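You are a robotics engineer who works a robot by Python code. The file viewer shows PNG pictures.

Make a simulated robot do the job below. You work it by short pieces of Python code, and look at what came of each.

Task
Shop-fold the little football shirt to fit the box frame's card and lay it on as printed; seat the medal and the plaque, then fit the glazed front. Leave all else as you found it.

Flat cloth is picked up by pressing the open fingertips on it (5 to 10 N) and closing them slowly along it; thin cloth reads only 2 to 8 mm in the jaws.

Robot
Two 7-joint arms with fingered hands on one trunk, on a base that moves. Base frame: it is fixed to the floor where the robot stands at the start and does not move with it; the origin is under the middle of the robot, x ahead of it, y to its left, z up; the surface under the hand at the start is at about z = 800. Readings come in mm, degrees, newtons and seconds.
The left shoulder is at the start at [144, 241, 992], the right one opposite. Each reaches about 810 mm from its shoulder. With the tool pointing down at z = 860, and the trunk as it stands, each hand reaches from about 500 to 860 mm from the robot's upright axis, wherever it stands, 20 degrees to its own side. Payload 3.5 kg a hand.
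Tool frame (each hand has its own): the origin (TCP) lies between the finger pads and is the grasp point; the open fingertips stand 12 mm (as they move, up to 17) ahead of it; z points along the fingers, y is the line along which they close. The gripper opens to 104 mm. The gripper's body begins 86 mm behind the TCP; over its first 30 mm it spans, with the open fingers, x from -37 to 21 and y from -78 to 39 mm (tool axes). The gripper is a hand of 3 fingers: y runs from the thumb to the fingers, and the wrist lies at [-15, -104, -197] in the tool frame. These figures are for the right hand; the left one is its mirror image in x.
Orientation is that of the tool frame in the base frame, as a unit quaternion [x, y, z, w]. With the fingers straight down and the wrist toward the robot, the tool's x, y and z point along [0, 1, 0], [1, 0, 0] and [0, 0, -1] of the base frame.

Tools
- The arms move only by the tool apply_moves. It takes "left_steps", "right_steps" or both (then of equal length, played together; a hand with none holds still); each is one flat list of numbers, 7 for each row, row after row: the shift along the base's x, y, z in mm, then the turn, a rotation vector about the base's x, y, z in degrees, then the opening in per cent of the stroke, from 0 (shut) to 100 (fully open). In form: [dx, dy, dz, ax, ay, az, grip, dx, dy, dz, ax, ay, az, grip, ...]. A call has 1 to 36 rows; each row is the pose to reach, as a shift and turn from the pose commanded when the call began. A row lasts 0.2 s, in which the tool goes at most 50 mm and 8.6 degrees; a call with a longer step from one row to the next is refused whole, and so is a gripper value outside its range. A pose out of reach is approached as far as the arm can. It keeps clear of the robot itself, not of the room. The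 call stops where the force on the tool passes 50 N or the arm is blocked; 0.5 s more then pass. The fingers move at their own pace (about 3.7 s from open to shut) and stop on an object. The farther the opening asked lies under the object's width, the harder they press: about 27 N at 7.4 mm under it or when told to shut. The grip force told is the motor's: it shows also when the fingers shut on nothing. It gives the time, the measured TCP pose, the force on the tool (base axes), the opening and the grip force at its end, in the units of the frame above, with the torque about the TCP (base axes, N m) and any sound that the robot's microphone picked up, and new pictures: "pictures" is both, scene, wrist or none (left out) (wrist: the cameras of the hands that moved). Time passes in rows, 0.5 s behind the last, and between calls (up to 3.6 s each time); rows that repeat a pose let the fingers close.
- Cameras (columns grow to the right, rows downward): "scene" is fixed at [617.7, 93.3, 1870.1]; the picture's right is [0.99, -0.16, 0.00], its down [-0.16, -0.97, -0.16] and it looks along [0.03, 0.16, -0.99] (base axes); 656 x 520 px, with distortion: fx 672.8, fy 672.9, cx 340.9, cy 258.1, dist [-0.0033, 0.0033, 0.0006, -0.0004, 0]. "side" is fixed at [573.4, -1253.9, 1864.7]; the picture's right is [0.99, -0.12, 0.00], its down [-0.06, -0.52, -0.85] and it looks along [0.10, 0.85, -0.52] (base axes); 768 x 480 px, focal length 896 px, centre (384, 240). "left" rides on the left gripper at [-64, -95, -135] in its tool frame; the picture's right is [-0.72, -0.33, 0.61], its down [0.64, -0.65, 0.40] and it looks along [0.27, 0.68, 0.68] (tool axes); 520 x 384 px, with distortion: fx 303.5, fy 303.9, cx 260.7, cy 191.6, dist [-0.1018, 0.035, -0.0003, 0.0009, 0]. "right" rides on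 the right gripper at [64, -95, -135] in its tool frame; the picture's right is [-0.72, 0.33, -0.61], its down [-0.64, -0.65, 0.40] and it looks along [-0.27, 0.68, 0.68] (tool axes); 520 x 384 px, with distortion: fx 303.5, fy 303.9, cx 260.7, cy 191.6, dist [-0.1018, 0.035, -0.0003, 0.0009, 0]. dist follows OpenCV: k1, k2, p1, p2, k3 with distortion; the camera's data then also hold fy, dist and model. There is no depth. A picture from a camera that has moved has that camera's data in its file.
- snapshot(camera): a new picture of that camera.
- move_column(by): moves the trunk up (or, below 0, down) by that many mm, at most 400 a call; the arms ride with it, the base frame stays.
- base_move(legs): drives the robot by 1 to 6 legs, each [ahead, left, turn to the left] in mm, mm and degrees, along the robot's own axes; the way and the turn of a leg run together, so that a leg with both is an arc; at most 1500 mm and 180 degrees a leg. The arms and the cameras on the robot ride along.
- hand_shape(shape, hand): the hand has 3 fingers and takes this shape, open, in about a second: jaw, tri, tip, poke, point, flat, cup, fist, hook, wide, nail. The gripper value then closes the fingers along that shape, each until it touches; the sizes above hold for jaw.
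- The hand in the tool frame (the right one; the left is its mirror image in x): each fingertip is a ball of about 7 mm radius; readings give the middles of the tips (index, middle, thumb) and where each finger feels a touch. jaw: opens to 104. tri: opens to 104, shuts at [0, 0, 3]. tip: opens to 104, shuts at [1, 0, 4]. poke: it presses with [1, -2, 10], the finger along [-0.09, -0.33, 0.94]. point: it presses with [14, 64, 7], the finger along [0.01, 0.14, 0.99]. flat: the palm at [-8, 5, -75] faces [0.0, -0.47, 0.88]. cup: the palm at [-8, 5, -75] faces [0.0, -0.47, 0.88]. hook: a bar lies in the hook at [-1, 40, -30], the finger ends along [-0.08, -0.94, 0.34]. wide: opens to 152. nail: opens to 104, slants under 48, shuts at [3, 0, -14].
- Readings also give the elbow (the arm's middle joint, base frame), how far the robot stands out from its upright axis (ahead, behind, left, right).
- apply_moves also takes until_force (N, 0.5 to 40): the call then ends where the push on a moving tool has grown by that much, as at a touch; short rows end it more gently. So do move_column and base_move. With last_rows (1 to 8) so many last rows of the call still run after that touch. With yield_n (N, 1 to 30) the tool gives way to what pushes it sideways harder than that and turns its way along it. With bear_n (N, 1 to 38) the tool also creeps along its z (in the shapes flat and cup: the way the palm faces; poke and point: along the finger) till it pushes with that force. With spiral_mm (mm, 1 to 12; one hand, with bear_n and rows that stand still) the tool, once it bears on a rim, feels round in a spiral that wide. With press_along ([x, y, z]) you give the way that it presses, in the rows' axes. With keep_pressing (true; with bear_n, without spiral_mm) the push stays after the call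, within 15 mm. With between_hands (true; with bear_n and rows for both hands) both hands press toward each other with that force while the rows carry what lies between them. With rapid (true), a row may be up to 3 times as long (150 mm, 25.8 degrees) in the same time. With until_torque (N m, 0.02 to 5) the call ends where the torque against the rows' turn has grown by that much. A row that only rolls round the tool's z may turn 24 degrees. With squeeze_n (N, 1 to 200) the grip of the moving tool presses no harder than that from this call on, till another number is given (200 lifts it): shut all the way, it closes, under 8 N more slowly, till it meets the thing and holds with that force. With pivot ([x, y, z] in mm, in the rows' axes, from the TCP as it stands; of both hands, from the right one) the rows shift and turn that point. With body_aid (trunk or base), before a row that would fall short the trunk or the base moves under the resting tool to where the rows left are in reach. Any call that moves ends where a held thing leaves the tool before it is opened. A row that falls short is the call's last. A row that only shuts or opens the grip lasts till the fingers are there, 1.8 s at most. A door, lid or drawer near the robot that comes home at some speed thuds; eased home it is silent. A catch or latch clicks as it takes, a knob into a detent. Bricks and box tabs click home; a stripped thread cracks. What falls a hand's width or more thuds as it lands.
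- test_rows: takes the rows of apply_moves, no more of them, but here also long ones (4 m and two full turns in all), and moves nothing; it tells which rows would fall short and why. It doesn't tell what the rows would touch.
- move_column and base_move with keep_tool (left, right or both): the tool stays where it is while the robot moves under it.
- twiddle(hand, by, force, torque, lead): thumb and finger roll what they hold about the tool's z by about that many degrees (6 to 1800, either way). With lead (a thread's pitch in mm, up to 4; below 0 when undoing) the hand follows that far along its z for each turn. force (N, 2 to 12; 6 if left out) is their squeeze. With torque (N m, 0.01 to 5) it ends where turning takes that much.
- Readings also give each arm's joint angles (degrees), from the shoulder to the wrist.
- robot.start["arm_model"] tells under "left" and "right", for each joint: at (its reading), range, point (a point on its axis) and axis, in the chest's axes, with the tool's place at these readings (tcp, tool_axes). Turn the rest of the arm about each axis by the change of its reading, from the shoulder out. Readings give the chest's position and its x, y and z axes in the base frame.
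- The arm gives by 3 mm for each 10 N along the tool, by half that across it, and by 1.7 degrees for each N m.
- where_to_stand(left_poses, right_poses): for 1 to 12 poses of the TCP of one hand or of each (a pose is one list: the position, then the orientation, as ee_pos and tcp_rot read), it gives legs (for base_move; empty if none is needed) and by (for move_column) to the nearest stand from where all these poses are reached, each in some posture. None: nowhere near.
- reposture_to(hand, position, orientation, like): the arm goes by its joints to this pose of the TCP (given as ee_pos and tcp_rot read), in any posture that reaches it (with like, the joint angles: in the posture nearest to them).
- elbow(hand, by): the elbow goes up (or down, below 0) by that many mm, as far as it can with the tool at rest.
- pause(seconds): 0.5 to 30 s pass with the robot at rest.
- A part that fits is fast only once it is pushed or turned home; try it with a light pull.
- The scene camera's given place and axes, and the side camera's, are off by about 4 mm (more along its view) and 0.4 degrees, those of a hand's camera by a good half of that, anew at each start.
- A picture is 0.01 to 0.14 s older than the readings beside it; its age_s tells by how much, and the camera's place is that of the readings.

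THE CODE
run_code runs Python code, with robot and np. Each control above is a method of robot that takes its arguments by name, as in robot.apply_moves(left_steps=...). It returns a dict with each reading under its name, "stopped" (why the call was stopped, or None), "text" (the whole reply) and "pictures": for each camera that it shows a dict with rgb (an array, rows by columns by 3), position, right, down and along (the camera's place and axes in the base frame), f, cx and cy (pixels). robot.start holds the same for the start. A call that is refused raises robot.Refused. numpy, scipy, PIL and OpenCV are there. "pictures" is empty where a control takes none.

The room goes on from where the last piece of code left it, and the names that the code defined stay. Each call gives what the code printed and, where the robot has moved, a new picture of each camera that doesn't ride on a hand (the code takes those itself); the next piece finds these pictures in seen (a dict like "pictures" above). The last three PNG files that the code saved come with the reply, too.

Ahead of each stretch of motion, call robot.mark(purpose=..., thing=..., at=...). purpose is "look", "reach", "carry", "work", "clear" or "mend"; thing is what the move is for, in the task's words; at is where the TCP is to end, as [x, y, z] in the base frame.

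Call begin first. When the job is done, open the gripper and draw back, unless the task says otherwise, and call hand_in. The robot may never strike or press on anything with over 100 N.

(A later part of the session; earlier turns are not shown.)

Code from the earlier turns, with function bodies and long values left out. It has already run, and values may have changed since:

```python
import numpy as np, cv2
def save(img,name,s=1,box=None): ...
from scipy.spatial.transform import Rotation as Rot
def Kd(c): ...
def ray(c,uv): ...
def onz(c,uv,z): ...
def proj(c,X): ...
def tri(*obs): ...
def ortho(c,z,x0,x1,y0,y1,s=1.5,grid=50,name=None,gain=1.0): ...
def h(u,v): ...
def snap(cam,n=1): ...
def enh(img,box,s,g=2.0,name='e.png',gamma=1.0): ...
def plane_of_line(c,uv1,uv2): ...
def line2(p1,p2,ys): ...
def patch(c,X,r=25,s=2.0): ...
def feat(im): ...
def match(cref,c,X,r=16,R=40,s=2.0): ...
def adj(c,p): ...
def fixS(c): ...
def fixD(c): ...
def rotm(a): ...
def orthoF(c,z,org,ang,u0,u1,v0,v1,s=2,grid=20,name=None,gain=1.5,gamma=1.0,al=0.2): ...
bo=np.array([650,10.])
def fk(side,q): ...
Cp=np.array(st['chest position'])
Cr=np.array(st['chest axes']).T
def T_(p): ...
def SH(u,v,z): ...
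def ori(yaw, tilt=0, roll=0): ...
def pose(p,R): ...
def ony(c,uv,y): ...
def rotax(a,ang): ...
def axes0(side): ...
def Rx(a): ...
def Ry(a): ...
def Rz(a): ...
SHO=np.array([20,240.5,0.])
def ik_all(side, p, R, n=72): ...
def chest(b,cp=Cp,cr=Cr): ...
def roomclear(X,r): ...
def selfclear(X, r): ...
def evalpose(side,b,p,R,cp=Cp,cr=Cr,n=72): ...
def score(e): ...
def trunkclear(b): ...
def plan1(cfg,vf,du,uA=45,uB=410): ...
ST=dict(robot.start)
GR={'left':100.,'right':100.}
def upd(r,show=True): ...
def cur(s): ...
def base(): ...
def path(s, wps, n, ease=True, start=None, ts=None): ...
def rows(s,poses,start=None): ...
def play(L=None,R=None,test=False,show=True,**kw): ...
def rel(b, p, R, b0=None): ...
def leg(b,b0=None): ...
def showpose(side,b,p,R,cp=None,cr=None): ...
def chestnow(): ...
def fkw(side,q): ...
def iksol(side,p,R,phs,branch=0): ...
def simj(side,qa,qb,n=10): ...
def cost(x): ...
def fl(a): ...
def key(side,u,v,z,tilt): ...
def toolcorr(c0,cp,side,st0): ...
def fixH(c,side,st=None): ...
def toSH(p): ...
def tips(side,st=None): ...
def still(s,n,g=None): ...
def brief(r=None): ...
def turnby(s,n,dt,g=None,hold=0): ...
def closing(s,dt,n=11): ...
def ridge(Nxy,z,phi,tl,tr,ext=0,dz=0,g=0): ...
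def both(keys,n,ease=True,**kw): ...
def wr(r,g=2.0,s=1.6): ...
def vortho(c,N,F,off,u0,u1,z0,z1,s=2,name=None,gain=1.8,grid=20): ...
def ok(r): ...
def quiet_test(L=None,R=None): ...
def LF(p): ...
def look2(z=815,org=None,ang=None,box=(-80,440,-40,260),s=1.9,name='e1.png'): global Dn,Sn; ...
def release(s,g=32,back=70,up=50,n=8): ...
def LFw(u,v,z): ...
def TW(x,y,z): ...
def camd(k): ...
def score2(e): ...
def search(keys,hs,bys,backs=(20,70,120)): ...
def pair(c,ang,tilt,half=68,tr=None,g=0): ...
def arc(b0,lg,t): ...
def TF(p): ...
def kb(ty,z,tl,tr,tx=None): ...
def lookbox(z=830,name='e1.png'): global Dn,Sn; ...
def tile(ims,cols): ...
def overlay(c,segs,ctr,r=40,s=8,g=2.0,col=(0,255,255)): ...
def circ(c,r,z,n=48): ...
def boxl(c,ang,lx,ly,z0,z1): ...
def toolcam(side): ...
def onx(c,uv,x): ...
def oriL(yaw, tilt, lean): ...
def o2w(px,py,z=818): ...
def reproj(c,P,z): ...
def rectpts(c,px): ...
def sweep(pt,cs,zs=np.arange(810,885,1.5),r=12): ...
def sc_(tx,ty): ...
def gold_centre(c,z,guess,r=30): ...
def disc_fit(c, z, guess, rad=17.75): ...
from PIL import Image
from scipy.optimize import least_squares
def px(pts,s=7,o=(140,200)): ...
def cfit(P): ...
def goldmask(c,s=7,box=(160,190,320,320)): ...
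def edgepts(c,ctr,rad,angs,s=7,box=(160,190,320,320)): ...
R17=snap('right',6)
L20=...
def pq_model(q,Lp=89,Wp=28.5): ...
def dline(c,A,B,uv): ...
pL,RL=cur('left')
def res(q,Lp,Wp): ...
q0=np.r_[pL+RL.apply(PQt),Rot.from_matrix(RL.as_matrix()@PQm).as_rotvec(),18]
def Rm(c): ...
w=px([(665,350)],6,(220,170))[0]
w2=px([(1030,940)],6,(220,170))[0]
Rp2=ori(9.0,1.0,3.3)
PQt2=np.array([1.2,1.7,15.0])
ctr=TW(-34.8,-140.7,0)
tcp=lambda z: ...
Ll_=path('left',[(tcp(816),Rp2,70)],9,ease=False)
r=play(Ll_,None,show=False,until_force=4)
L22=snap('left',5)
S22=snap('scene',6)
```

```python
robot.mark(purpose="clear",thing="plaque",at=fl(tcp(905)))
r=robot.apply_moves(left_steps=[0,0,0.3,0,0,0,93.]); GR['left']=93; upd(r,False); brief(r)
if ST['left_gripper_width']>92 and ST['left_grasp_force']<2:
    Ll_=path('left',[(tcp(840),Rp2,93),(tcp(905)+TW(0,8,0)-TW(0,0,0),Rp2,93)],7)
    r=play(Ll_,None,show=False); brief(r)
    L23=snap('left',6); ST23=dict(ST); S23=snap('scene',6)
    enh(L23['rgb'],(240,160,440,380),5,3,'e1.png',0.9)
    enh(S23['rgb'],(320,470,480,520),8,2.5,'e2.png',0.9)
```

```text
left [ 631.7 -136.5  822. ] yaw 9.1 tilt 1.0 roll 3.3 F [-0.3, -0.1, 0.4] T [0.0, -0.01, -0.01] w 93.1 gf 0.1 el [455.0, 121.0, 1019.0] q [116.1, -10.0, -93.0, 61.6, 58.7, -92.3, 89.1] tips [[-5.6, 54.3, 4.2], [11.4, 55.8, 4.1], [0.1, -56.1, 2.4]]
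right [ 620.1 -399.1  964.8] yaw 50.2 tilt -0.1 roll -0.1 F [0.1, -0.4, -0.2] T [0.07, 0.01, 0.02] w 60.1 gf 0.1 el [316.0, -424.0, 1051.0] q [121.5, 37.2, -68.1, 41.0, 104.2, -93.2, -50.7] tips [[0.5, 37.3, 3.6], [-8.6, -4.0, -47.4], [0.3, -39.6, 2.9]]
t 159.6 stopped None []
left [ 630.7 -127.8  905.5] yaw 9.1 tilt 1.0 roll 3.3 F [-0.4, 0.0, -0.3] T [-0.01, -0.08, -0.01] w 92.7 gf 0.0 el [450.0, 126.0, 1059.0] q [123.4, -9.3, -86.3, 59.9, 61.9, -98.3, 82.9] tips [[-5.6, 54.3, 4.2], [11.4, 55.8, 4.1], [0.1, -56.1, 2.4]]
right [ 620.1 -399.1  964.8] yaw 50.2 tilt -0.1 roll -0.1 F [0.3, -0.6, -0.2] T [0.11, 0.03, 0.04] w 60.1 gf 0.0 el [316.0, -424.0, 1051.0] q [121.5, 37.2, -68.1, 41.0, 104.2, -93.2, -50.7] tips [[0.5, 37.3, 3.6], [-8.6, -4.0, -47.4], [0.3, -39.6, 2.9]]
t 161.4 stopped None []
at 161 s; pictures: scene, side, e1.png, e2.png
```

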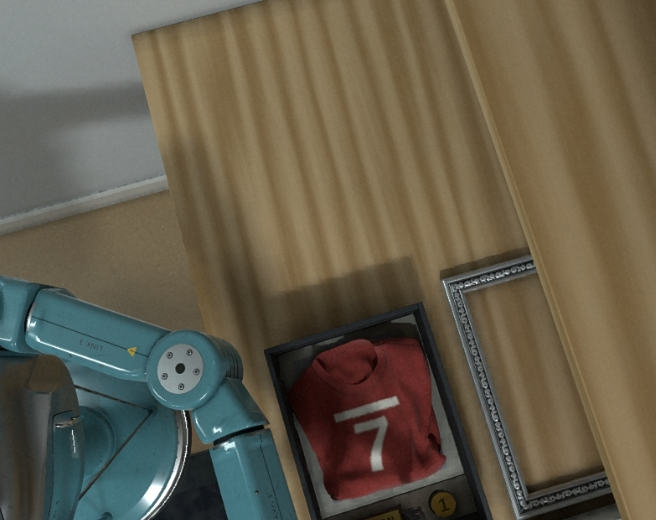

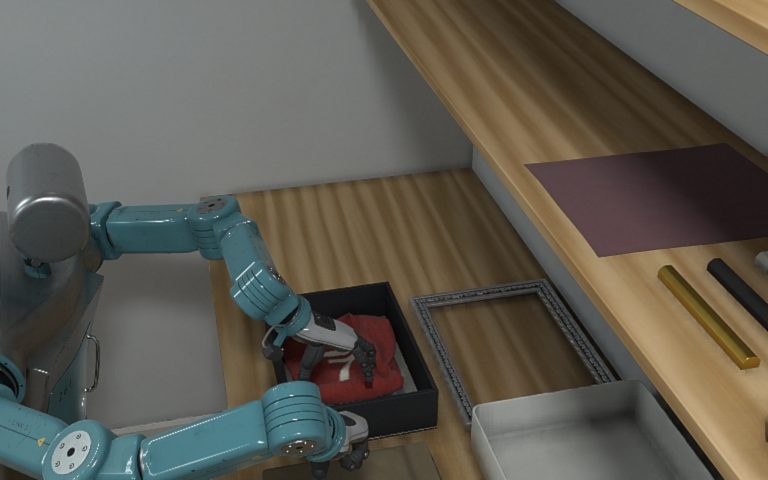

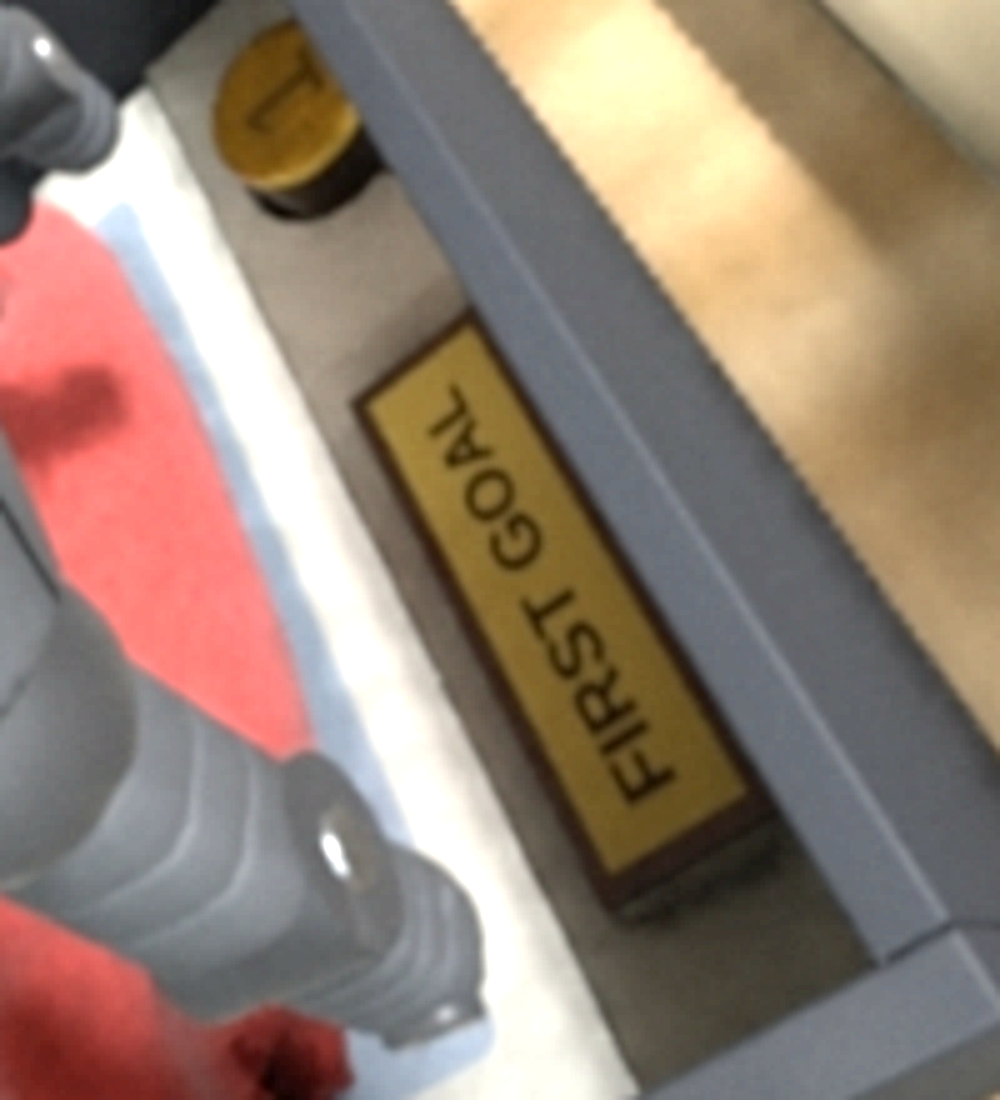

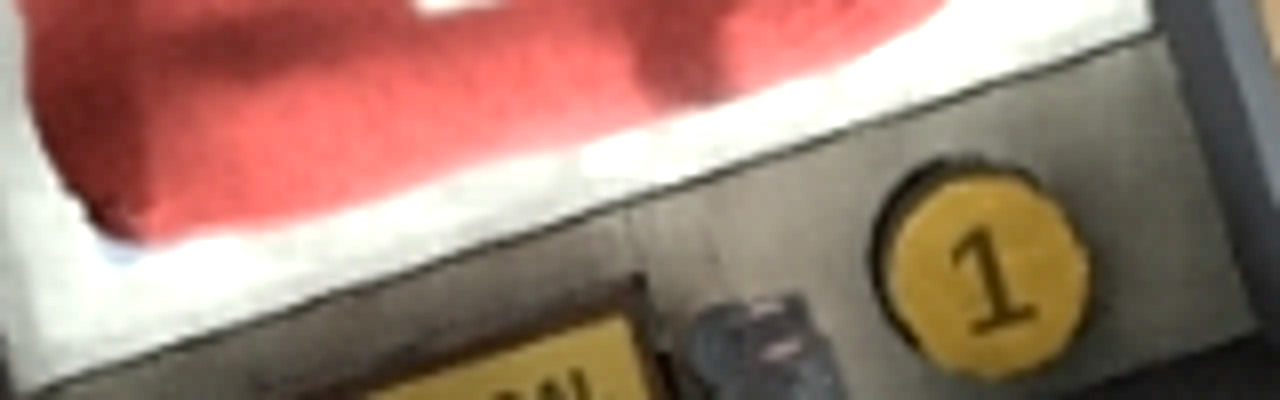

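```python
pc=px([(362,403),(472,322),(748,793),(612,878)],5,(240,160))
for z in [821,823,825]:
    P=np.array([TF(onz(L23,u,z).ravel()) for u in pc]); print(z,P[:,:2].round(1).tolist(),'ctr',P.mean(0).round(1))
# plate corners in hand picture on the fitted top plane
s=least_squares(res,q0,args=(90.5,29)); q=s.x; Rq=Rot.from_rotvec(q[3:6]); nrm=Rq.apply([0,0,1]); o=q[:3]+nrm*(q[6]+0.5)
for u in px([(198,135),(88,270),(468,805),(218,690)],6,(220,170)):
    a_,v=ray(L20,u); X=a_+v*((o-a_)@nrm)/(v@nrm); print(Rq.inv().apply(X-o).round(1))
def r2(q):
    Rq=Rot.from_euler('ZYX',[7.2+q[3],q[4],q[5]],degrees=True); out=[]
    for sx,sy,u in zip([1,1,-1,-1],[1,-1,-1,1],pc): out+=list(proj(L23,q[:3]+Rq.apply([sx*q[6]/2,sy*q[7]/2,0]))[0]-u)
    return np.r_[out,(q[6]-86)*1,(q[7]-24.7)*0.5]
s=least_squares(r2,np.r_[TW(-35,-141,823),0,0,0,86,25]); print(TF(s.x[:3]).round(1),s.x[3:].round(1),np.abs(s.fun).max().round(2))
orthoF(L23,823,bo,7.2,-120,125,-175,-95,5,grid=10,gain=3.2,al=0.12,name='o1.png');
```

```text
821 [[7.3, -127.5], [6.3, -151.7], [-78.1, -150.7], [-78.3, -128.0]] ctr [ -35.7 -139.5  821. ]
823 [[6.0, -128.3], [5.1, -152.2], [-78.5, -151.2], [-78.8, -128.8]] ctr [ -36.6 -140.1  823. ]
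825 [[4.7, -129.1], [3.8, -152.8], [-79.0, -151.8], [-79.3, -129.5]] ctr [ -37.4 -140.8  825. ]
[ 42.1 -11.    0. ]
[42.8 11.9 -0. ]
[-38.6 -11.    0. ]
[-12.7  12.4  -0. ]
[ -32.7 -136.9  813.2] [-1.2 -3.2 -1.1 86.  24.3] 0.53
at 161 s; pictures: o1.png
```

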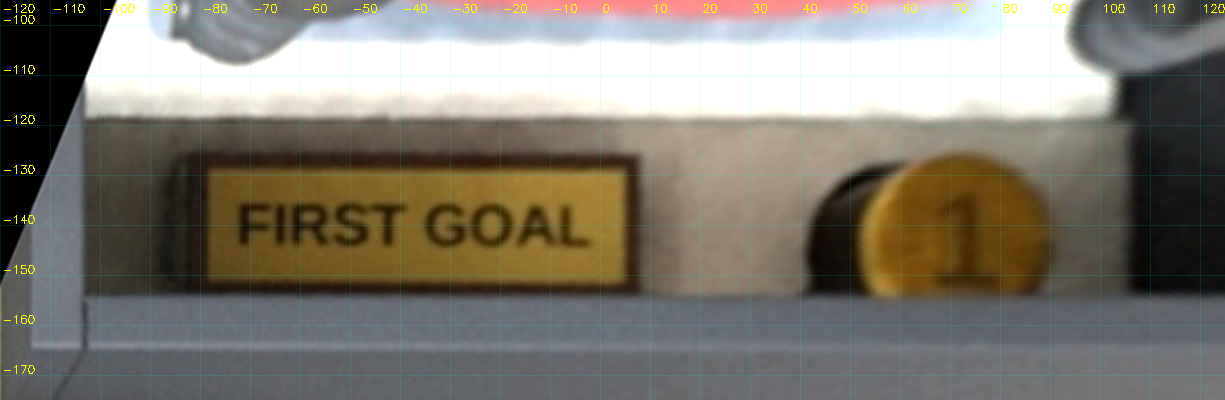

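```python
Sf=fixS(S23)
a=orthoF(Sf,823,bo,7.2,-60,125,-165,-105,7,grid=10,gain=2.8,al=0.12)
b=orthoF(L23,823,bo,7.2,-60,125,-165,-105,7,grid=10,gain=3.0,al=0.12)
a2=orthoF(Sf,809,bo,7.2,-60,125,-165,-105,7,grid=10,gain=2.8,al=0.12)
b2=orthoF(L23,809,bo,7.2,-60,125,-165,-105,7,grid=10,gain=3.0,al=0.12)
Image.fromarray(np.vstack([a,b])).save('o1.png'); Image.fromarray(np.vstack([a2,b2])).save('o2.png')
# sub-pixel plate edges in the left picture
s_=10; im=orthoF(L23,823,bo,7.2,-90,15,-160,-120,s_,grid=0,gain=1).astype(float); g=im[...,1]
def cross(v,rising):
    lo,hi=v.min(),np.median(v[-8:] if rising else v[:8]); th=(lo+hi)/2
    if rising: i=np.where(v<th)[0][-1]
    else: i=np.where(v<th)[0][0]-1
    return i+(th-v[i])/(v[i+1]-v[i])+0.5
for tx in [-72,-60,-45,-30,-15,-3]:
    col=g[:,int((tx+90-3)*s_):int((tx+90+3)*s_)].mean(1)
    t=-120-(60+cross(col[60:115],True))/s_; bb=-120-(290+cross(col[290:338],False))/s_
    print(tx,round(t,2),round(bb,2),round(t-bb,2))
```

```text
-72 -128.73 -151.26 22.53
-60 -128.78 -151.32 22.54
-45 -128.83 -151.41 22.59
-30 -128.93 -151.46 22.54
-15 -128.95 -151.61 22.66
-3 -129.03 -151.57 22.54
at 161 s; pictures: o1.png, o2.png
```

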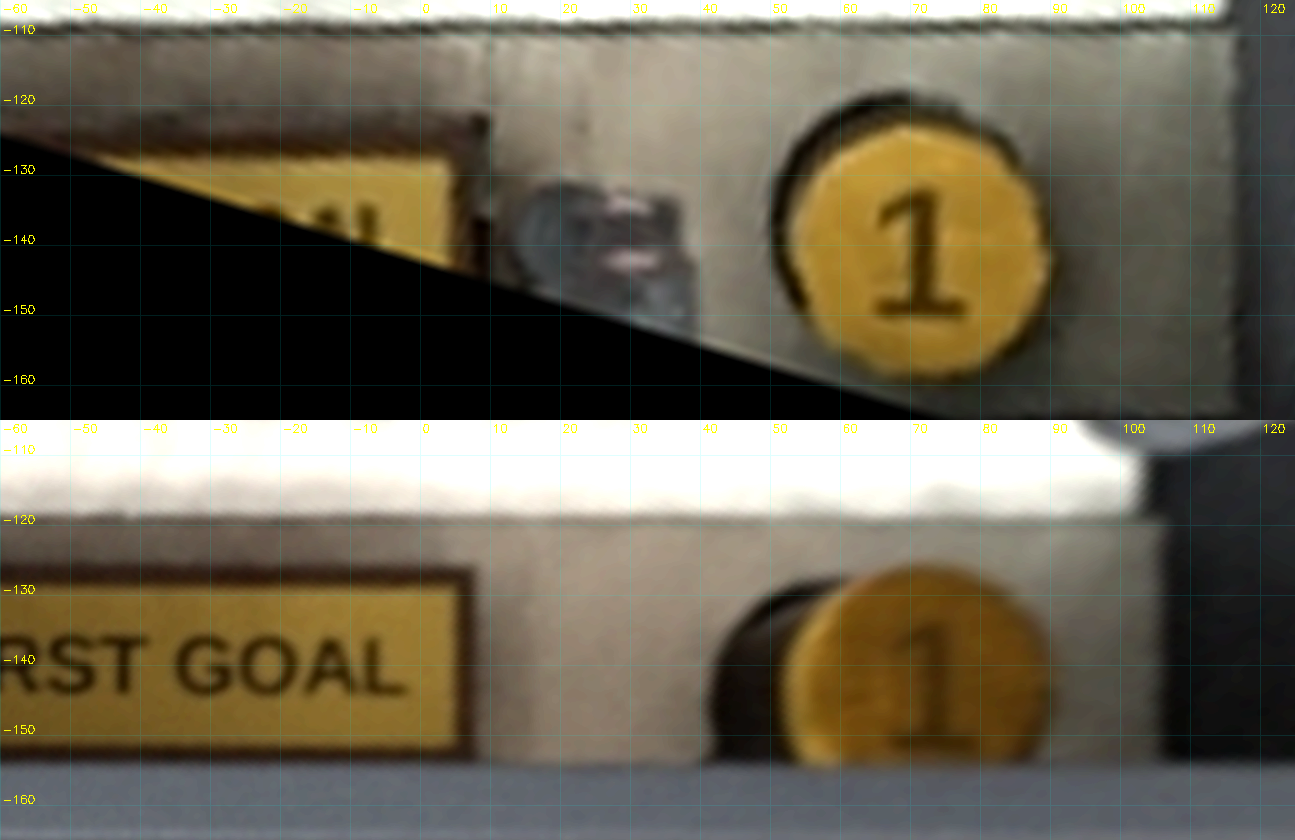

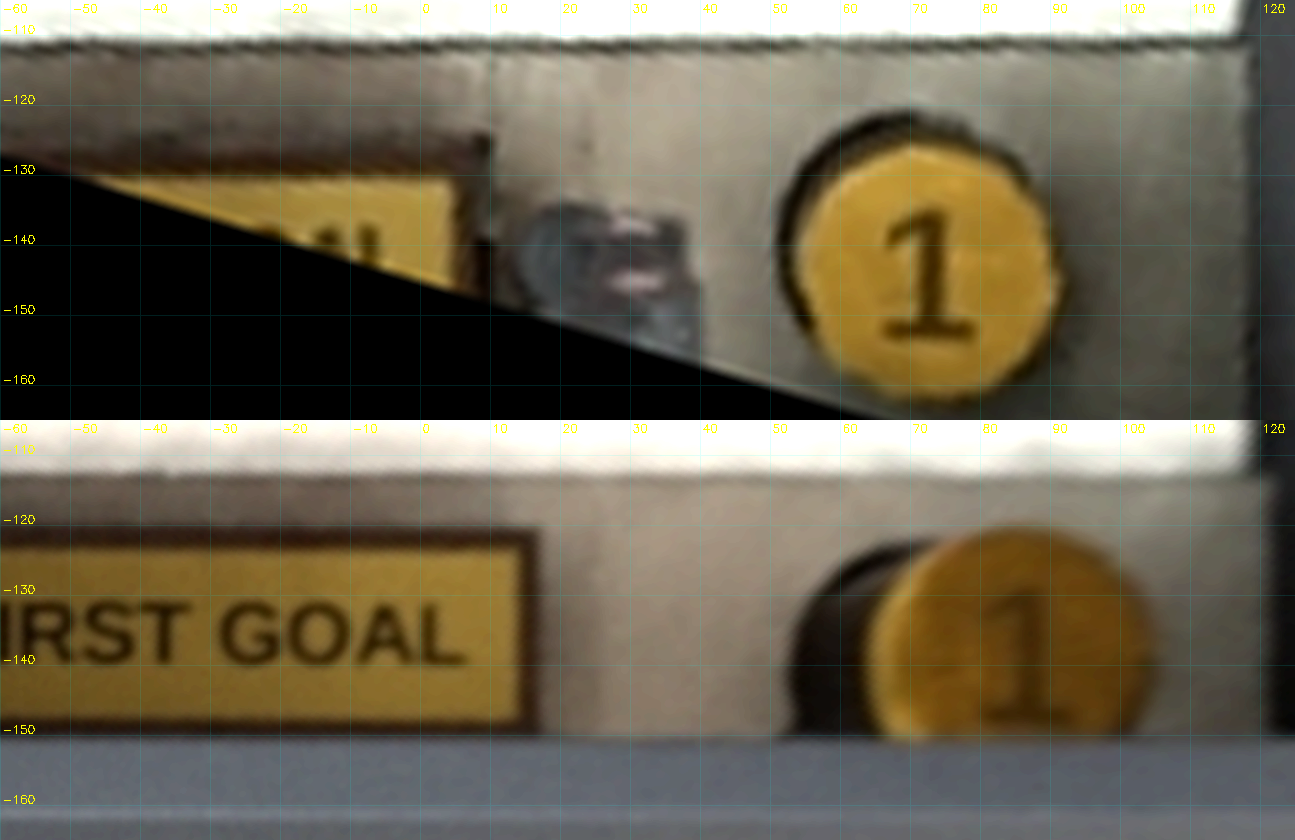

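```python
S24=fixS(snap('scene',8)); D24=fixD(snap('side',8))
a=orthoF(S24,821,bo,7.2,-140,500,-260,230,1.6,grid=20,gain=1.7,al=0.12)
b=orthoF(D24,821,bo,7.2,-140,500,-260,230,1.6,grid=20,gain=1.7,al=0.12)
Image.fromarray(a).save('o1.png'); Image.fromarray(b).save('o2.png')
i1=Image.fromarray(np.clip(L22['rgb']*1.6,0,255).astype(np.uint8)).crop((170,0,300,110)).resize((780,660),Image.BICUBIC)
i2=Image.fromarray(np.clip(R17['rgb']*2.2,0,255).astype(np.uint8)).crop((250,60,380,170)).resize((780,660),Image.BICUBIC)
Image.fromarray(np.hstack([np.array(i1),np.array(i2)])).save('e1.png')
```

```text
at 161 s; pictures: o1.png, o2.png, e1.png
```

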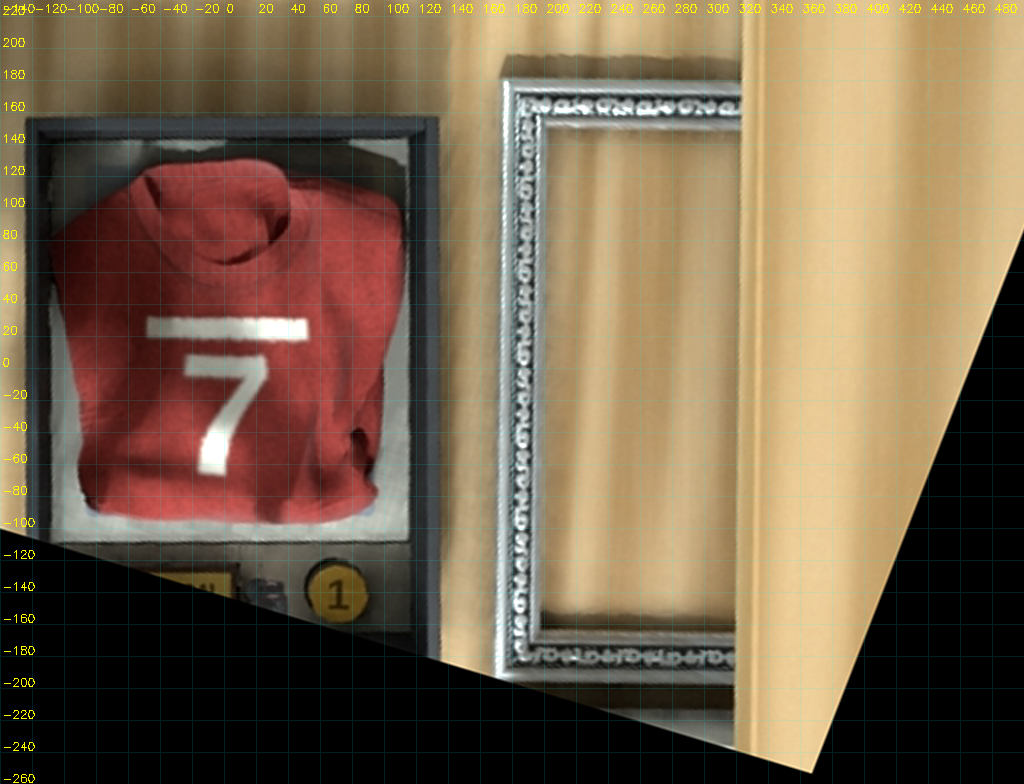

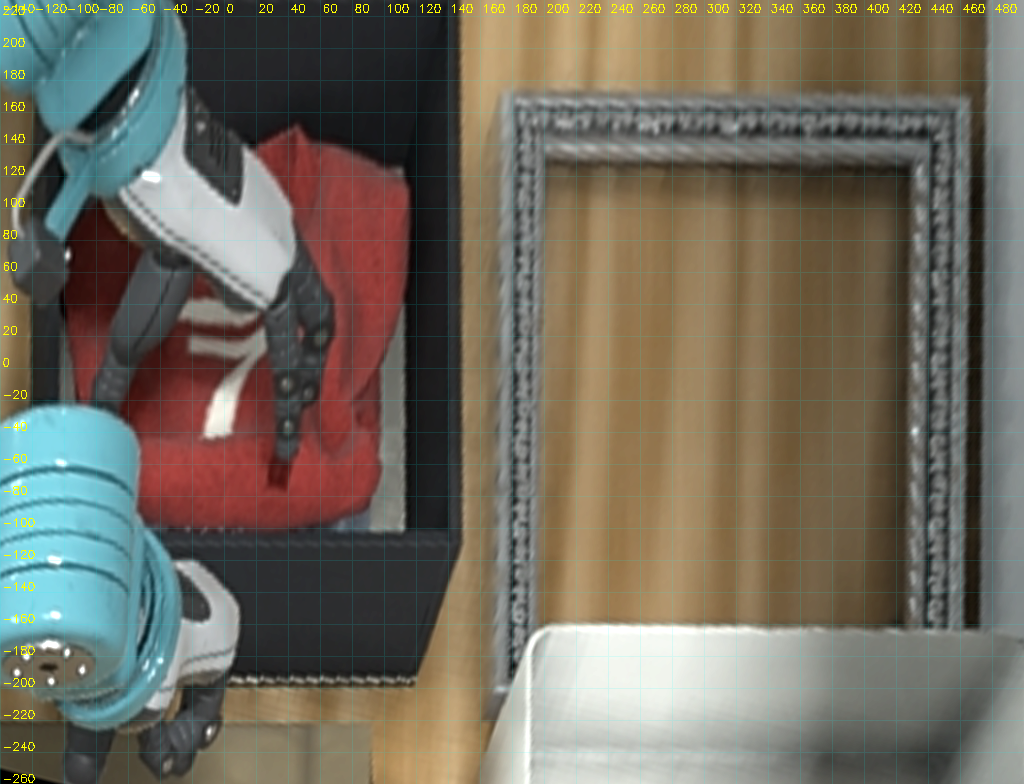

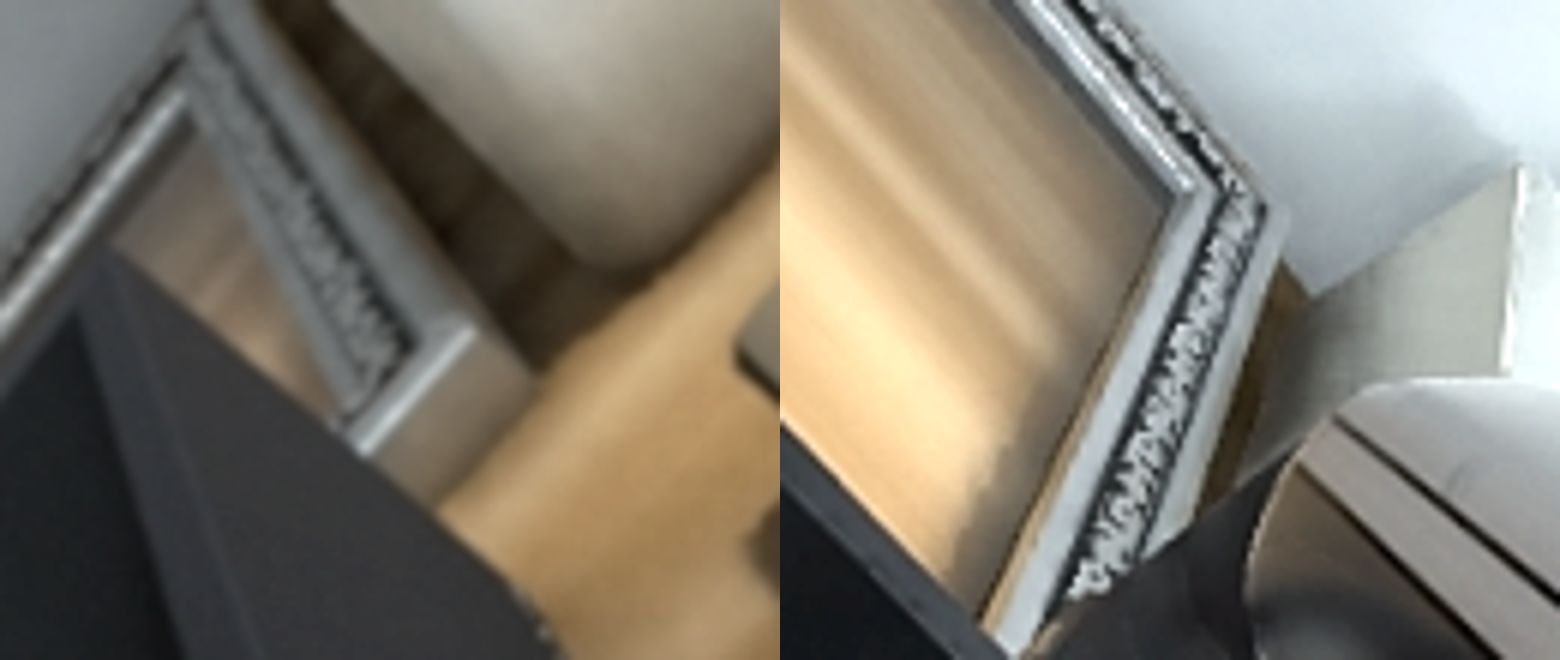

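```python
print(Cp,Cr)
b2=np.array([218,-5,7.2]); print(trunkclear(b2))
for ln in [4,8,12]:
    print('lean',ln)
    showpose('left',b2,TW(318,166,821),ori(-82.8,0,ln))
    showpose('left',b2,TW(283,236,821),ori(-82.8,0,ln))
    showpose('right',b2,TW(283,-112,821),ori(97.2,0,-ln))
    showpose('left',b2,TW(283,236,920),ori(-82.8,0,ln))
    showpose('right',b2,TW(283,-112,920),ori(97.2,0,-ln))
    showpose('left',b2,TW(4,161,900),ori(-82.8,0,ln))
    showpose('right',b2,TW(4,-187,900),ori(97.2,0,-ln))
```

```text
[125.4  -0.  999.2] [[ 0.9374  0.      0.3483]
 [ 0.      1.      0.    ]
 [-0.3483  0.      0.9374]]
19.258794198920242
lean 4
left unreachable
left [901. 280. 821.] L 574 W [ 889.  383. 1019.] | 0:(10,108,93) 14:(13,110,97) 29:(16,115,101) 45:(21,123,105) 59:(25,134,107) 74:(28,144,109) 90:(28,151,109) 105:(28,155,108) 119:(22,155,107) 135:(7,155,104) 210:(0,141,82) 224:(14,134,78) 239:(15,128,76) 254:(14,122,74) 270:(12,115,73) 285:(9,107,74) 299:(7,104,76) 315:(6,104,80) 330:(6,109,84) 344:(7,109,88)
right [945. -66. 821.] L 571 W [ 959. -169. 1019.] | 0:(11,24,83) 14:(14,33,89) 29:(18,45,94) 45:(22,50,98) 59:(27,54,101) 74:(31,59,103) 90:(31,64,104) 105:(31,68,103) 119:(25,68,101) 135:(9,68,98) 224:(11,68,67) 239:(10,68,63) 254:(8,68,61) 270:(8,64,60) 285:(8,59,61) 299:(8,46,64) 315:(7,34,68) 330:(7,25,72) 344:(8,21,78)
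left unreachable
right unreachable
left [634. 170. 900.] L 311 W [ 622.  274. 1098.] | 45:(12,36,134) 59:(16,83,147) 74:(16,138,155) 90:(16,164,158) 105:(16,170,156) 119:(14,193,150) 135:(4,194,139)
right [ 677. -175.  900.] L 323 W [ 692. -278. 1098.] | 29:(5,21,149) 45:(17,63,161) 59:(19,115,168) 74:(19,159,171) 90:(19,190,169) 105:(19,193,163) 119:(14,193,153) 135:(2,193,139)
lean 8
left unreachable
left [901. 280. 821.] L 561 W [ 876.  382. 1018.] | 0:(8,77,93) 14:(12,81,101) 29:(17,89,107) 45:(23,103,112) 59:(29,120,116) 74:(34,139,119) 90:(39,151,119) 105:(37,161,118) 119:(21,169,115) 135:(5,169,111) 224:(13,135,70) 239:(10,125,65) 254:(9,113,62) 270:(8,95,61) 285:(7,81,63) 299:(4,74,66) 315:(3,75,72) 330:(3,84,78) 344:(5,79,86)
right [945. -66. 821.] L 558 W [ 946. -171. 1018.] | 0:(9,0,84) 14:(14,17,92) 29:(19,39,99) 45:(25,44,105) 59:(31,50,110) 74:(36,57,112) 90:(42,64,113) 105:(40,68,112) 119:(24,68,109) 135:(8,68,105) 224:(9,68,59) 239:(5,68,53) 254:(3,68,50) 270:(2,64,49) 285:(3,52,50) 299:(6,31,54) 315:(4,14,60) 330:(5,1,67) 344:(6,-6,75)
left [901. 280. 920.] L 574 W [ 876.  382. 1117.] | 0:(5,138,93) 14:(8,144,98) 29:(12,150,102) 45:(16,157,105) 59:(20,163,108) 74:(24,168,109) 90:(28,169,110) 105:(29,169,109) 119:(21,169,107) 135:(5,169,104) 210:(1,160,81) 224:(15,154,78) 239:(14,147,75) 254:(10,141,73) 270:(7,136,73) 285:(4,132,74) 299:(2,129,76) 315:(1,129,80) 330:(1,130,84) 344:(3,133,88)
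right [945. -66. 920.] L 571 W [ 946. -171. 1117.] | 0:(6,68,84) 14:(9,71,89) 29:(13,76,94) 45:(18,83,99) 59:(23,90,102) 74:(27,98,104) 90:(31,105,104) 105:(32,112,104) 119:(24,117,101) 135:(9,122,98) 224:(12,115,67) 239:(10,109,63) 254:(8,102,61) 270:(7,94,60) 285:(6,87,61) 299:(3,80,63) 315:(2,74,67) 330:(2,70,72) 344:(3,68,78)
left [634. 170. 900.] L 297 W [ 608.  272. 1097.] | 45:(13,34,135) 59:(13,82,148) 74:(13,138,156) 90:(13,161,156) 105:(13,166,156) 119:(13,189,151) 135:(5,194,140)
right [ 677. -175.  900.] L 310 W [ 678. -280. 1097.] | 29:(6,20,151) 45:(16,63,163) 59:(16,116,170) 74:(16,160,172) 90:(16,192,170) 105:(16,193,164) 119:(14,193,153) 135:(1,193,139)
lean 12
left [945. 215. 821.] L 579 W [ 906.  315. 1017.] | 0:(22,101,78) 14:(22,109,82) 29:(22,118,85) 45:(22,123,87) 59:(22,128,90) 74:(22,132,91) 90:(22,135,91) 105:(22,137,91) 119:(22,139,90) 135:(11,139,88) 224:(10,122,69) 239:(11,118,66) 254:(10,110,65) 270:(10,102,64) 285:(10,96,65) 299:(11,91,66) 315:(13,90,69) 330:(16,91,71) 344:(18,95,75)
left [901. 280. 821.] L 547 W [ 862.  380. 1017.] | 0:(8,55,94) 14:(13,60,103) 29:(19,71,111) 45:(26,88,118) 59:(32,109,122) 74:(39,134,125) 90:(45,151,126) 105:(36,164,125) 119:(20,168,121) 135:(4,168,115) 224:(11,136,63) 239:(7,123,57) 254:(5,108,53) 270:(4,84,52) 285:(5,64,54) 299:(3,53,59) 315:(1,55,66) 330:(2,67,75) 344:(4,58,84)
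right [945. -66. 821.] L 544 W [ 932. -173. 1017.] | 0:(9,-13,84) 14:(14,12,94) 29:(20,32,103) 45:(27,38,110) 59:(34,45,115) 74:(41,54,119) 90:(47,63,120) 105:(39,67,119) 119:(23,67,115) 135:(7,67,109) 224:(6,67,53) 239:(2,67,46) 299:(2,21,46) 315:(3,0,54) 330:(3,-16,63) 344:(5,-26,73)
left [901. 280. 920.] L 560 W [ 862.  380. 1116.] | 0:(3,129,94) 14:(8,133,101) 29:(13,142,108) 45:(19,149,113) 59:(25,157,117) 74:(30,167,119) 90:(35,173,119) 105:(35,173,118) 119:(19,173,115) 135:(4,173,110) 210:(1,165,75) 224:(13,155,69) 239:(10,145,64) 254:(8,135,62) 270:(6,126,61) 285:(2,119,63) 344:(0,122,86)
right [945. -66. 920.] L 557 W [ 932. -173. 1116.] | 0:(5,47,84) 14:(9,59,92) 29:(14,68,99) 45:(20,78,105) 59:(26,89,110) 74:(32,100,113) 90:(37,111,113) 105:(39,120,112) 119:(23,128,109) 135:(8,134,105) 224:(9,124,59) 239:(5,116,53) 254:(3,105,49) 270:(2,94,48) 285:(3,83,50) 299:(1,73,54) 344:(1,45,75)
left [634. 170. 900.] L 284 W [ 595.  271. 1096.] | 45:(10,32,136) 59:(10,80,147) 74:(10,136,147) 90:(10,157,147) 105:(10,163,147) 119:(10,185,147) 135:(5,193,141)
right [ 677. -175.  900.] L 298 W [ 664. -282. 1096.] | 29:(9,19,152) 45:(13,63,164) 59:(13,116,171) 74:(13,162,173) 90:(13,192,171) 105:(13,192,164) 119:(13,192,153) 135:(1,192,138)
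at 161 s; pictures: none, as the robot has not moved
```

```python
def Lof(side,b,p,R):
    c,Rc_=chest(b,Cp,Cr); sh=Rc_@(SHO*[1,1 if side=='left' else -1,1])+c
    w=np.array(p)+R.apply([15 if side=='left' else -15,-104,-197]); return np.linalg.norm(w-sh)
print(Lof('left',b2,TW(283,236,821),ori(-82.8,0,8)),Lof('right',b2,TW(283,-112,821),ori(97.2,0,-8)))
for lnL,lnR in [(6,6),(8,8),(7,9),(9,7)]:
    best=[]
    for hd in np.arange(-4,10,1.):
        for by in range(-80,81,10):
            b=np.array([200.,by,hd]); b[0]+=trunkclear(b)-13; b[0]+=trunkclear(b)-13
            RLg=ori(-82.8,4,lnL); RRg=ori(97.2,4,-lnR)
            Ls=[Lof('left',b,TW(318,166,835),RLg),Lof('left',b,TW(282,236,914),RLg),Lof('right',b,TW(282,-112,914),RRg)]
            best.append((round(max(Ls),1),b.round(1).tolist(),np.round(Ls).tolist()))
    best.sort(); print(lnL,lnR,best[:2])
# edges of the front in the scene picture
a=orthoF(S24,821,bo,7.2,160,330,120,200,6,grid=10,gain=1.5,al=0.12)
b=orthoF(S24,821,bo,7.2,160,330,-230,-150,6,grid=10,gain=1.7,al=0.12)
Image.fromarray(np.vstack([a,b])).save('o1.png')
```

```text
560.6119271786591 557.5617170789073
6 6 [(np.float64(581.1), [224.9, -10.0, 4.0], [580.0, 561.0, 581.0]), (np.float64(581.1), [226.0, -20.0, 4.0], [581.0, 563.0, 581.0])]
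8 8 [(np.float64(574.2), [224.9, -10.0, 4.0], [574.0, 555.0, 574.0]), (np.float64(574.3), [226.0, -20.0, 4.0], [574.0, 557.0, 574.0])]
7 9 [(np.float64(574.9), [225.1, -10.0, 3.0], [573.0, 555.0, 575.0]), (np.float64(575.0), [224.0, 0.0, 3.0], [572.0, 553.0, 575.0])]
9 7 [(np.float64(573.8), [223.8, 0.0, 5.0], [574.0, 553.0, 574.0]), (np.float64(574.1), [222.7, 10.0, 5.0], [574.0, 552.0, 574.0])]
at 161 s; pictures: o1.png
```

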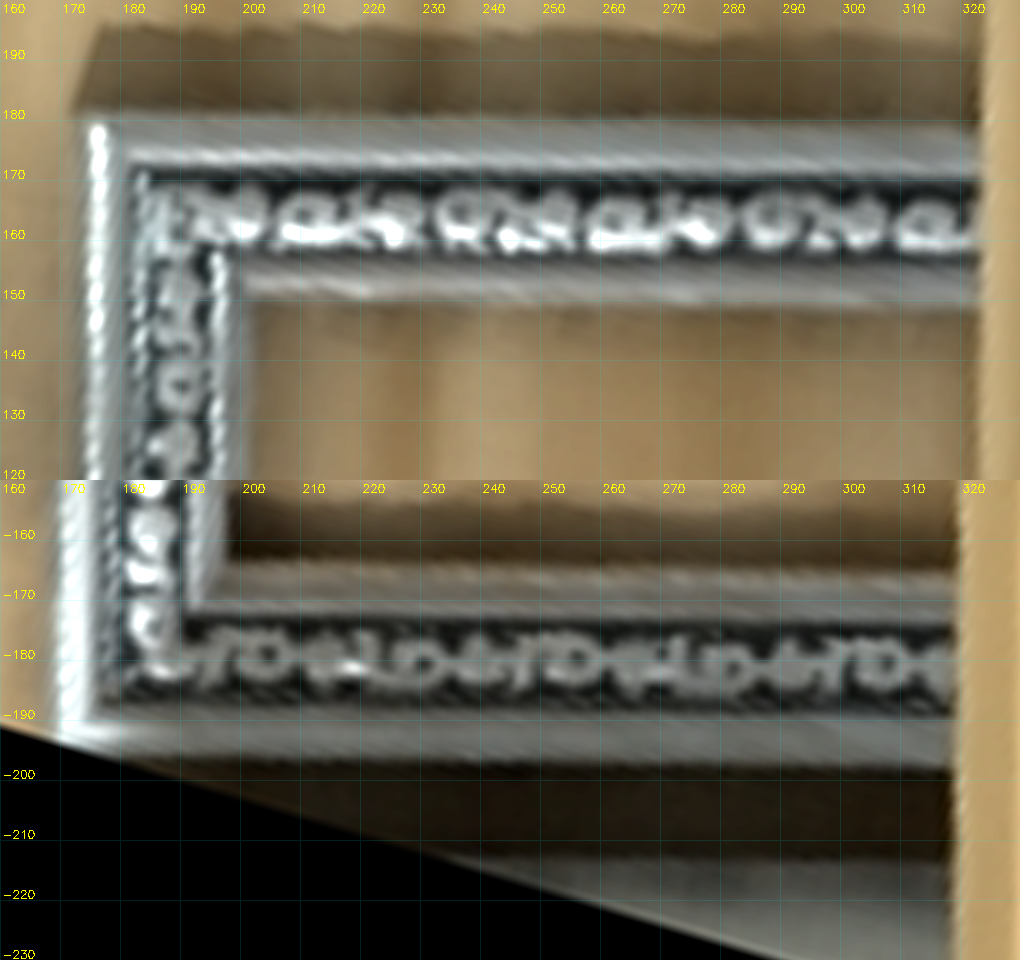

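```python
b2=np.array([221.,-8,4.]); print('trunk clear',trunkclear(b2),leg(b2),[round(trunkclear(arc(base(),leg(b2),t))) for t in np.linspace(0,1,6)])
RLg=ori(-83.5,4,8); RRg=ori(97.2,4,-8)
preL=TW(290,170,915); preR=TW(258,-135,935)
pl,rl=rel(b2,preL,RLg); pr,rr=rel(b2,preR,RRg)
print(pl,pr)
pL,RL=cur('left'); pR,RR=cur('right')
n=20
Ll_=path('left',[(pL+[8,45,22],ori(-5,1,4),80),(np.array([680,50,935.]),ori(-58,3,7),62),(pl,rl,55)],n,ts=[0,0.16,0.62,1])
Rr_=path('right',[(pR+[2,8,0],ori(53,0,-1),92),(pr,rr,55)],n,ts=[0,0.3,1])
print(quiet_test(Ll_,Rr_))
showpose('left',base(),pl,rl); showpose('right',base(),pr,rr)
# heights of the hands along the drive
for t in np.linspace(0,1,5):
    bb=arc(base(),leg(b2),t); print(TF(rel(base(),pl,rl,bb)[0]).round(),TF(rel(base(),pr,rr,bb)[0]).round())
```

```text
trunk clear 16.679964063208132 [224.7, -36.3, 14.1] [220, 180, 140, 100, 59, 17]
[727.88305653  86.97592108 915.        ] [ 659.47308574 -211.97068936  935.        ]
True
left [728.  87. 915.] L 561 W [ 731.  206. 1105.] | 0:(5,77,92) 14:(9,93,99) 29:(15,113,105) 45:(20,133,111) 59:(26,148,115) 74:(31,162,117) 90:(36,170,117) 105:(36,175,116) 119:(20,175,113) 135:(5,175,109) 210:(0,175,74) 224:(12,175,68) 239:(9,163,63) 254:(8,143,60) 270:(5,123,59) 285:(2,103,61) 344:(1,67,84)
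right [ 659. -212.  935.] L 560 W [ 633. -328. 1125.] | 0:(2,149,83) 14:(6,155,90) 29:(12,165,97) 45:(17,180,103) 59:(23,198,107) 74:(28,214,110) 90:(33,220,111) 105:(37,225,110) 119:(24,229,107) 135:(9,231,103) 224:(9,213,59) 239:(6,201,54) 254:(3,187,51) 270:(3,173,49)
[ 87.  67. 915.] [ -18. -221.  935.]
[140.  88. 915.] [  52. -206.  935.]
[192. 112. 915.] [ 122. -187.  935.]
[242. 140. 915.] [ 191. -163.  935.]
[290. 170. 915.] [ 258. -135.  935.]
at 161 s; pictures: scene, side
```

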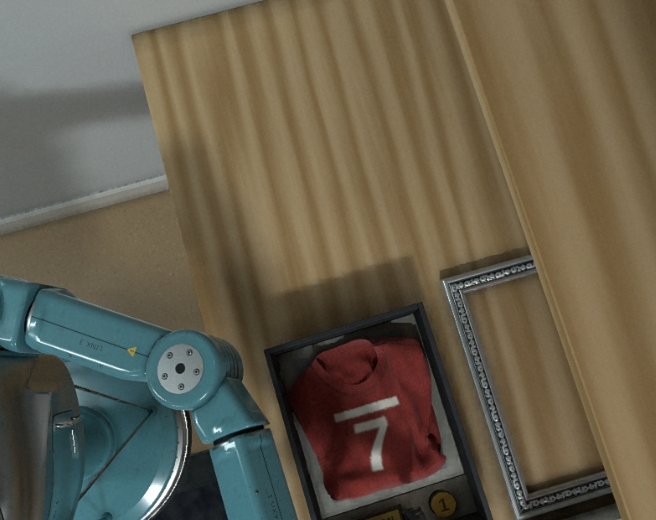

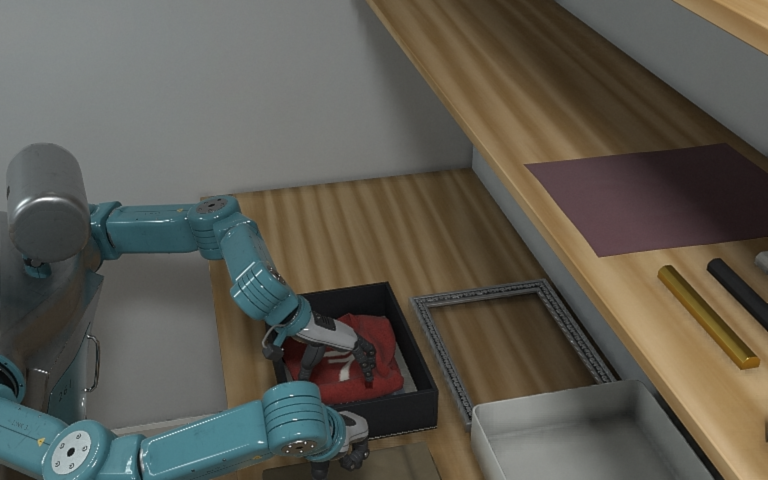

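```python
robot.mark(purpose="reach",thing="glazed front",at=fl(TW(320,164,821)))
r=robot.hand_shape(shape='jaw',hand='right'); upd(r,False); GR['right']=100
Rr_=path('right',[(pR+[2,8,0],ori(53,0,-1),88),(pr,rr,55)],n,ts=[0,0.3,1])
if quiet_test(Ll_,Rr_):
    r=play(Ll_,Rr_,show=False,squeeze_n=200); brief(r)
    L25=snap('left',4); R25=snap('right',4); ST25=dict(ST)
    Image.fromarray(np.clip(np.hstack([L25['rgb'],R25['rgb']])*1.7,0,255).astype(np.uint8)).resize((1560,576),Image.LANCZOS).save('h.png')
```

```text
left [727.8  87.4 914.5] yaw -97.9 tilt 3.9 roll 8.1 F [-0.8, -0.6, -0.4] T [0.04, -0.09, 0.05] w 57.8 gf 0.1 el [481.0, 297.0, 1019.0] q [113.2, 23.6, -64.1, 42.1, 107.0, -87.8, -68.6] tips [[-5.9, 35.8, 3.4], [11.7, 36.6, 4.1], [-0.7, -36.9, 2.9]]
right [ 659.6 -211.8  934.7] yaw 83.1 tilt 3.7 roll -8.2 F [-0.6, -0.3, 0.4] T [0.03, -0.1, -0.04] w 56.4 gf 0.1 el [371.0, -350.0, 1029.0] q [115.1, 19.8, -63.9, 43.4, 108.0, -89.7, -67.5] tips [[5.8, 34.7, 3.8], [-11.0, 36.2, 3.4], [-0.3, -35.6, 2.1]]
t 166.9 stopped None []
at 167 s; pictures: scene, side, h.png
```

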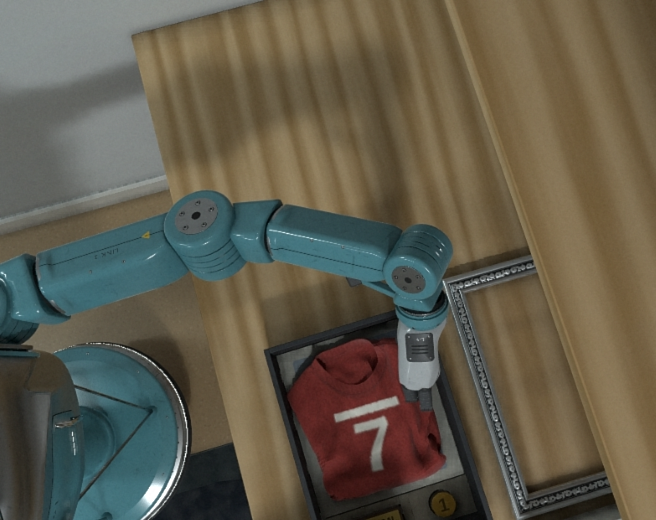

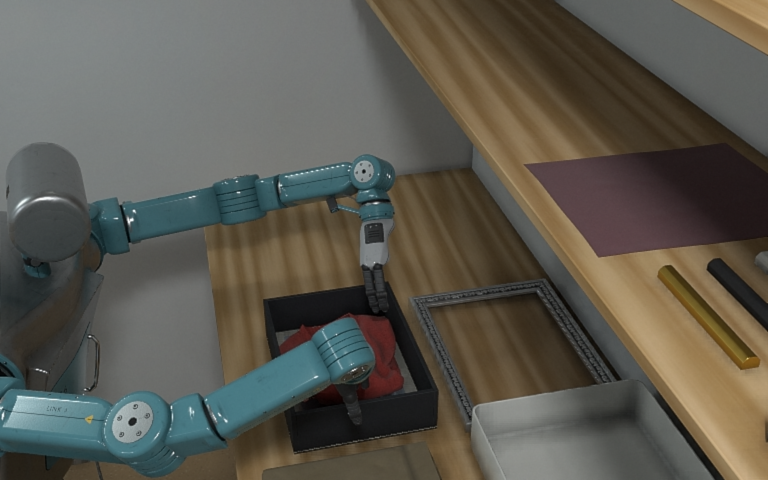

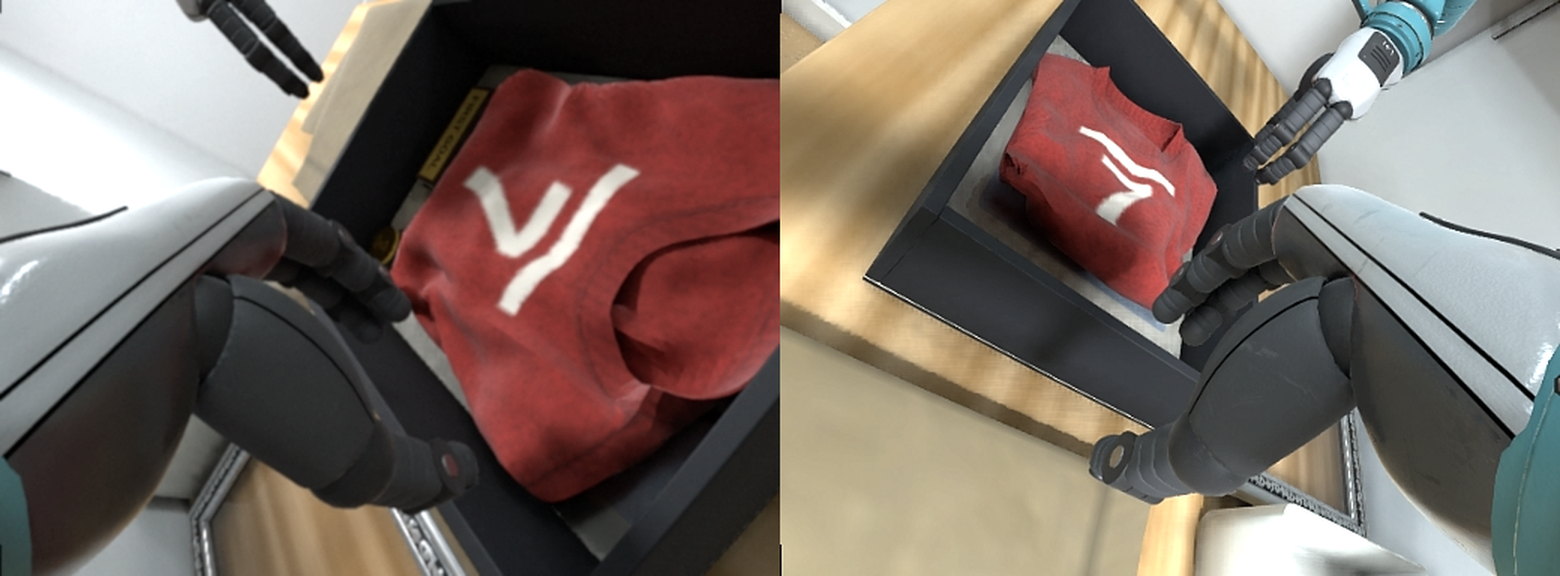

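```python
r=robot.base_move(legs=[leg(b2)]); upd(r,False); brief(r); print(base(),trunkclear(base()))
print([l for l in r['text'].split('\n') if 'chest' in l or 'trunk' in l or 'sound' in l])
L26=snap('left',5); R26=snap('right',5); ST26=dict(ST)
Image.fromarray(np.clip(np.hstack([L26['rgb'],R26['rgb']])*1.7,0,255).astype(np.uint8)).resize((1560,576),Image.LANCZOS).save('h.png')
print(TF(cur('left')[0]),TF(cur('right')[0]))
```

```text
left [905.7 206.3 914.7] yaw -84.6 tilt 3.9 roll 8.1 F [-0.8, -0.8, -0.3] T [0.06, -0.11, 0.06] w 57.8 gf 0.0 el [618.0, 354.0, 1019.0] q [113.2, 23.6, -64.1, 42.2, 107.0, -87.8, -68.5] tips [[-5.9, 35.8, 3.4], [11.7, 36.6, 4.1], [-0.7, -36.9, 2.9]]
right [ 907.9 -100.3  935.2] yaw 96.4 tilt 3.8 roll -7.9 F [-0.3, -0.1, 0.0] T [0.03, -0.06, -0.02] w 56.4 gf 0.1 el [658.0, -299.0, 1029.0] q [115.2, 19.6, -63.9, 42.8, 108.1, -89.9, -67.6] tips [[5.8, 34.7, 3.8], [-11.0, 36.2, 3.4], [-0.3, -35.6, 2.1]]
t 173.1 stopped stopped in leg 1: the robot was blocked (the scanner: something stands in the base's way); the commanded pose is now the measured one ['stops so far: 1', "stopped in leg 1: the robot was blocked (the scanner: something stands in the base's way); the commanded pose is now the measured one"]
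[206.   -8.    3.2] 31.718887462422117
['trunk travel left (down, up): [-93.0, 661.0]', 'chest position: [332.0, 0.7, 999.2]', 'chest axes: [[0.936, 0.0515, -0.3483], [-0.0549, 0.9985, 0.0], [0.3478, 0.0191, 0.9374]]']
[278.3 162.7 914.7] [ 242.  -141.8  935.2]
at 173 s; pictures: scene, side, h.png
```

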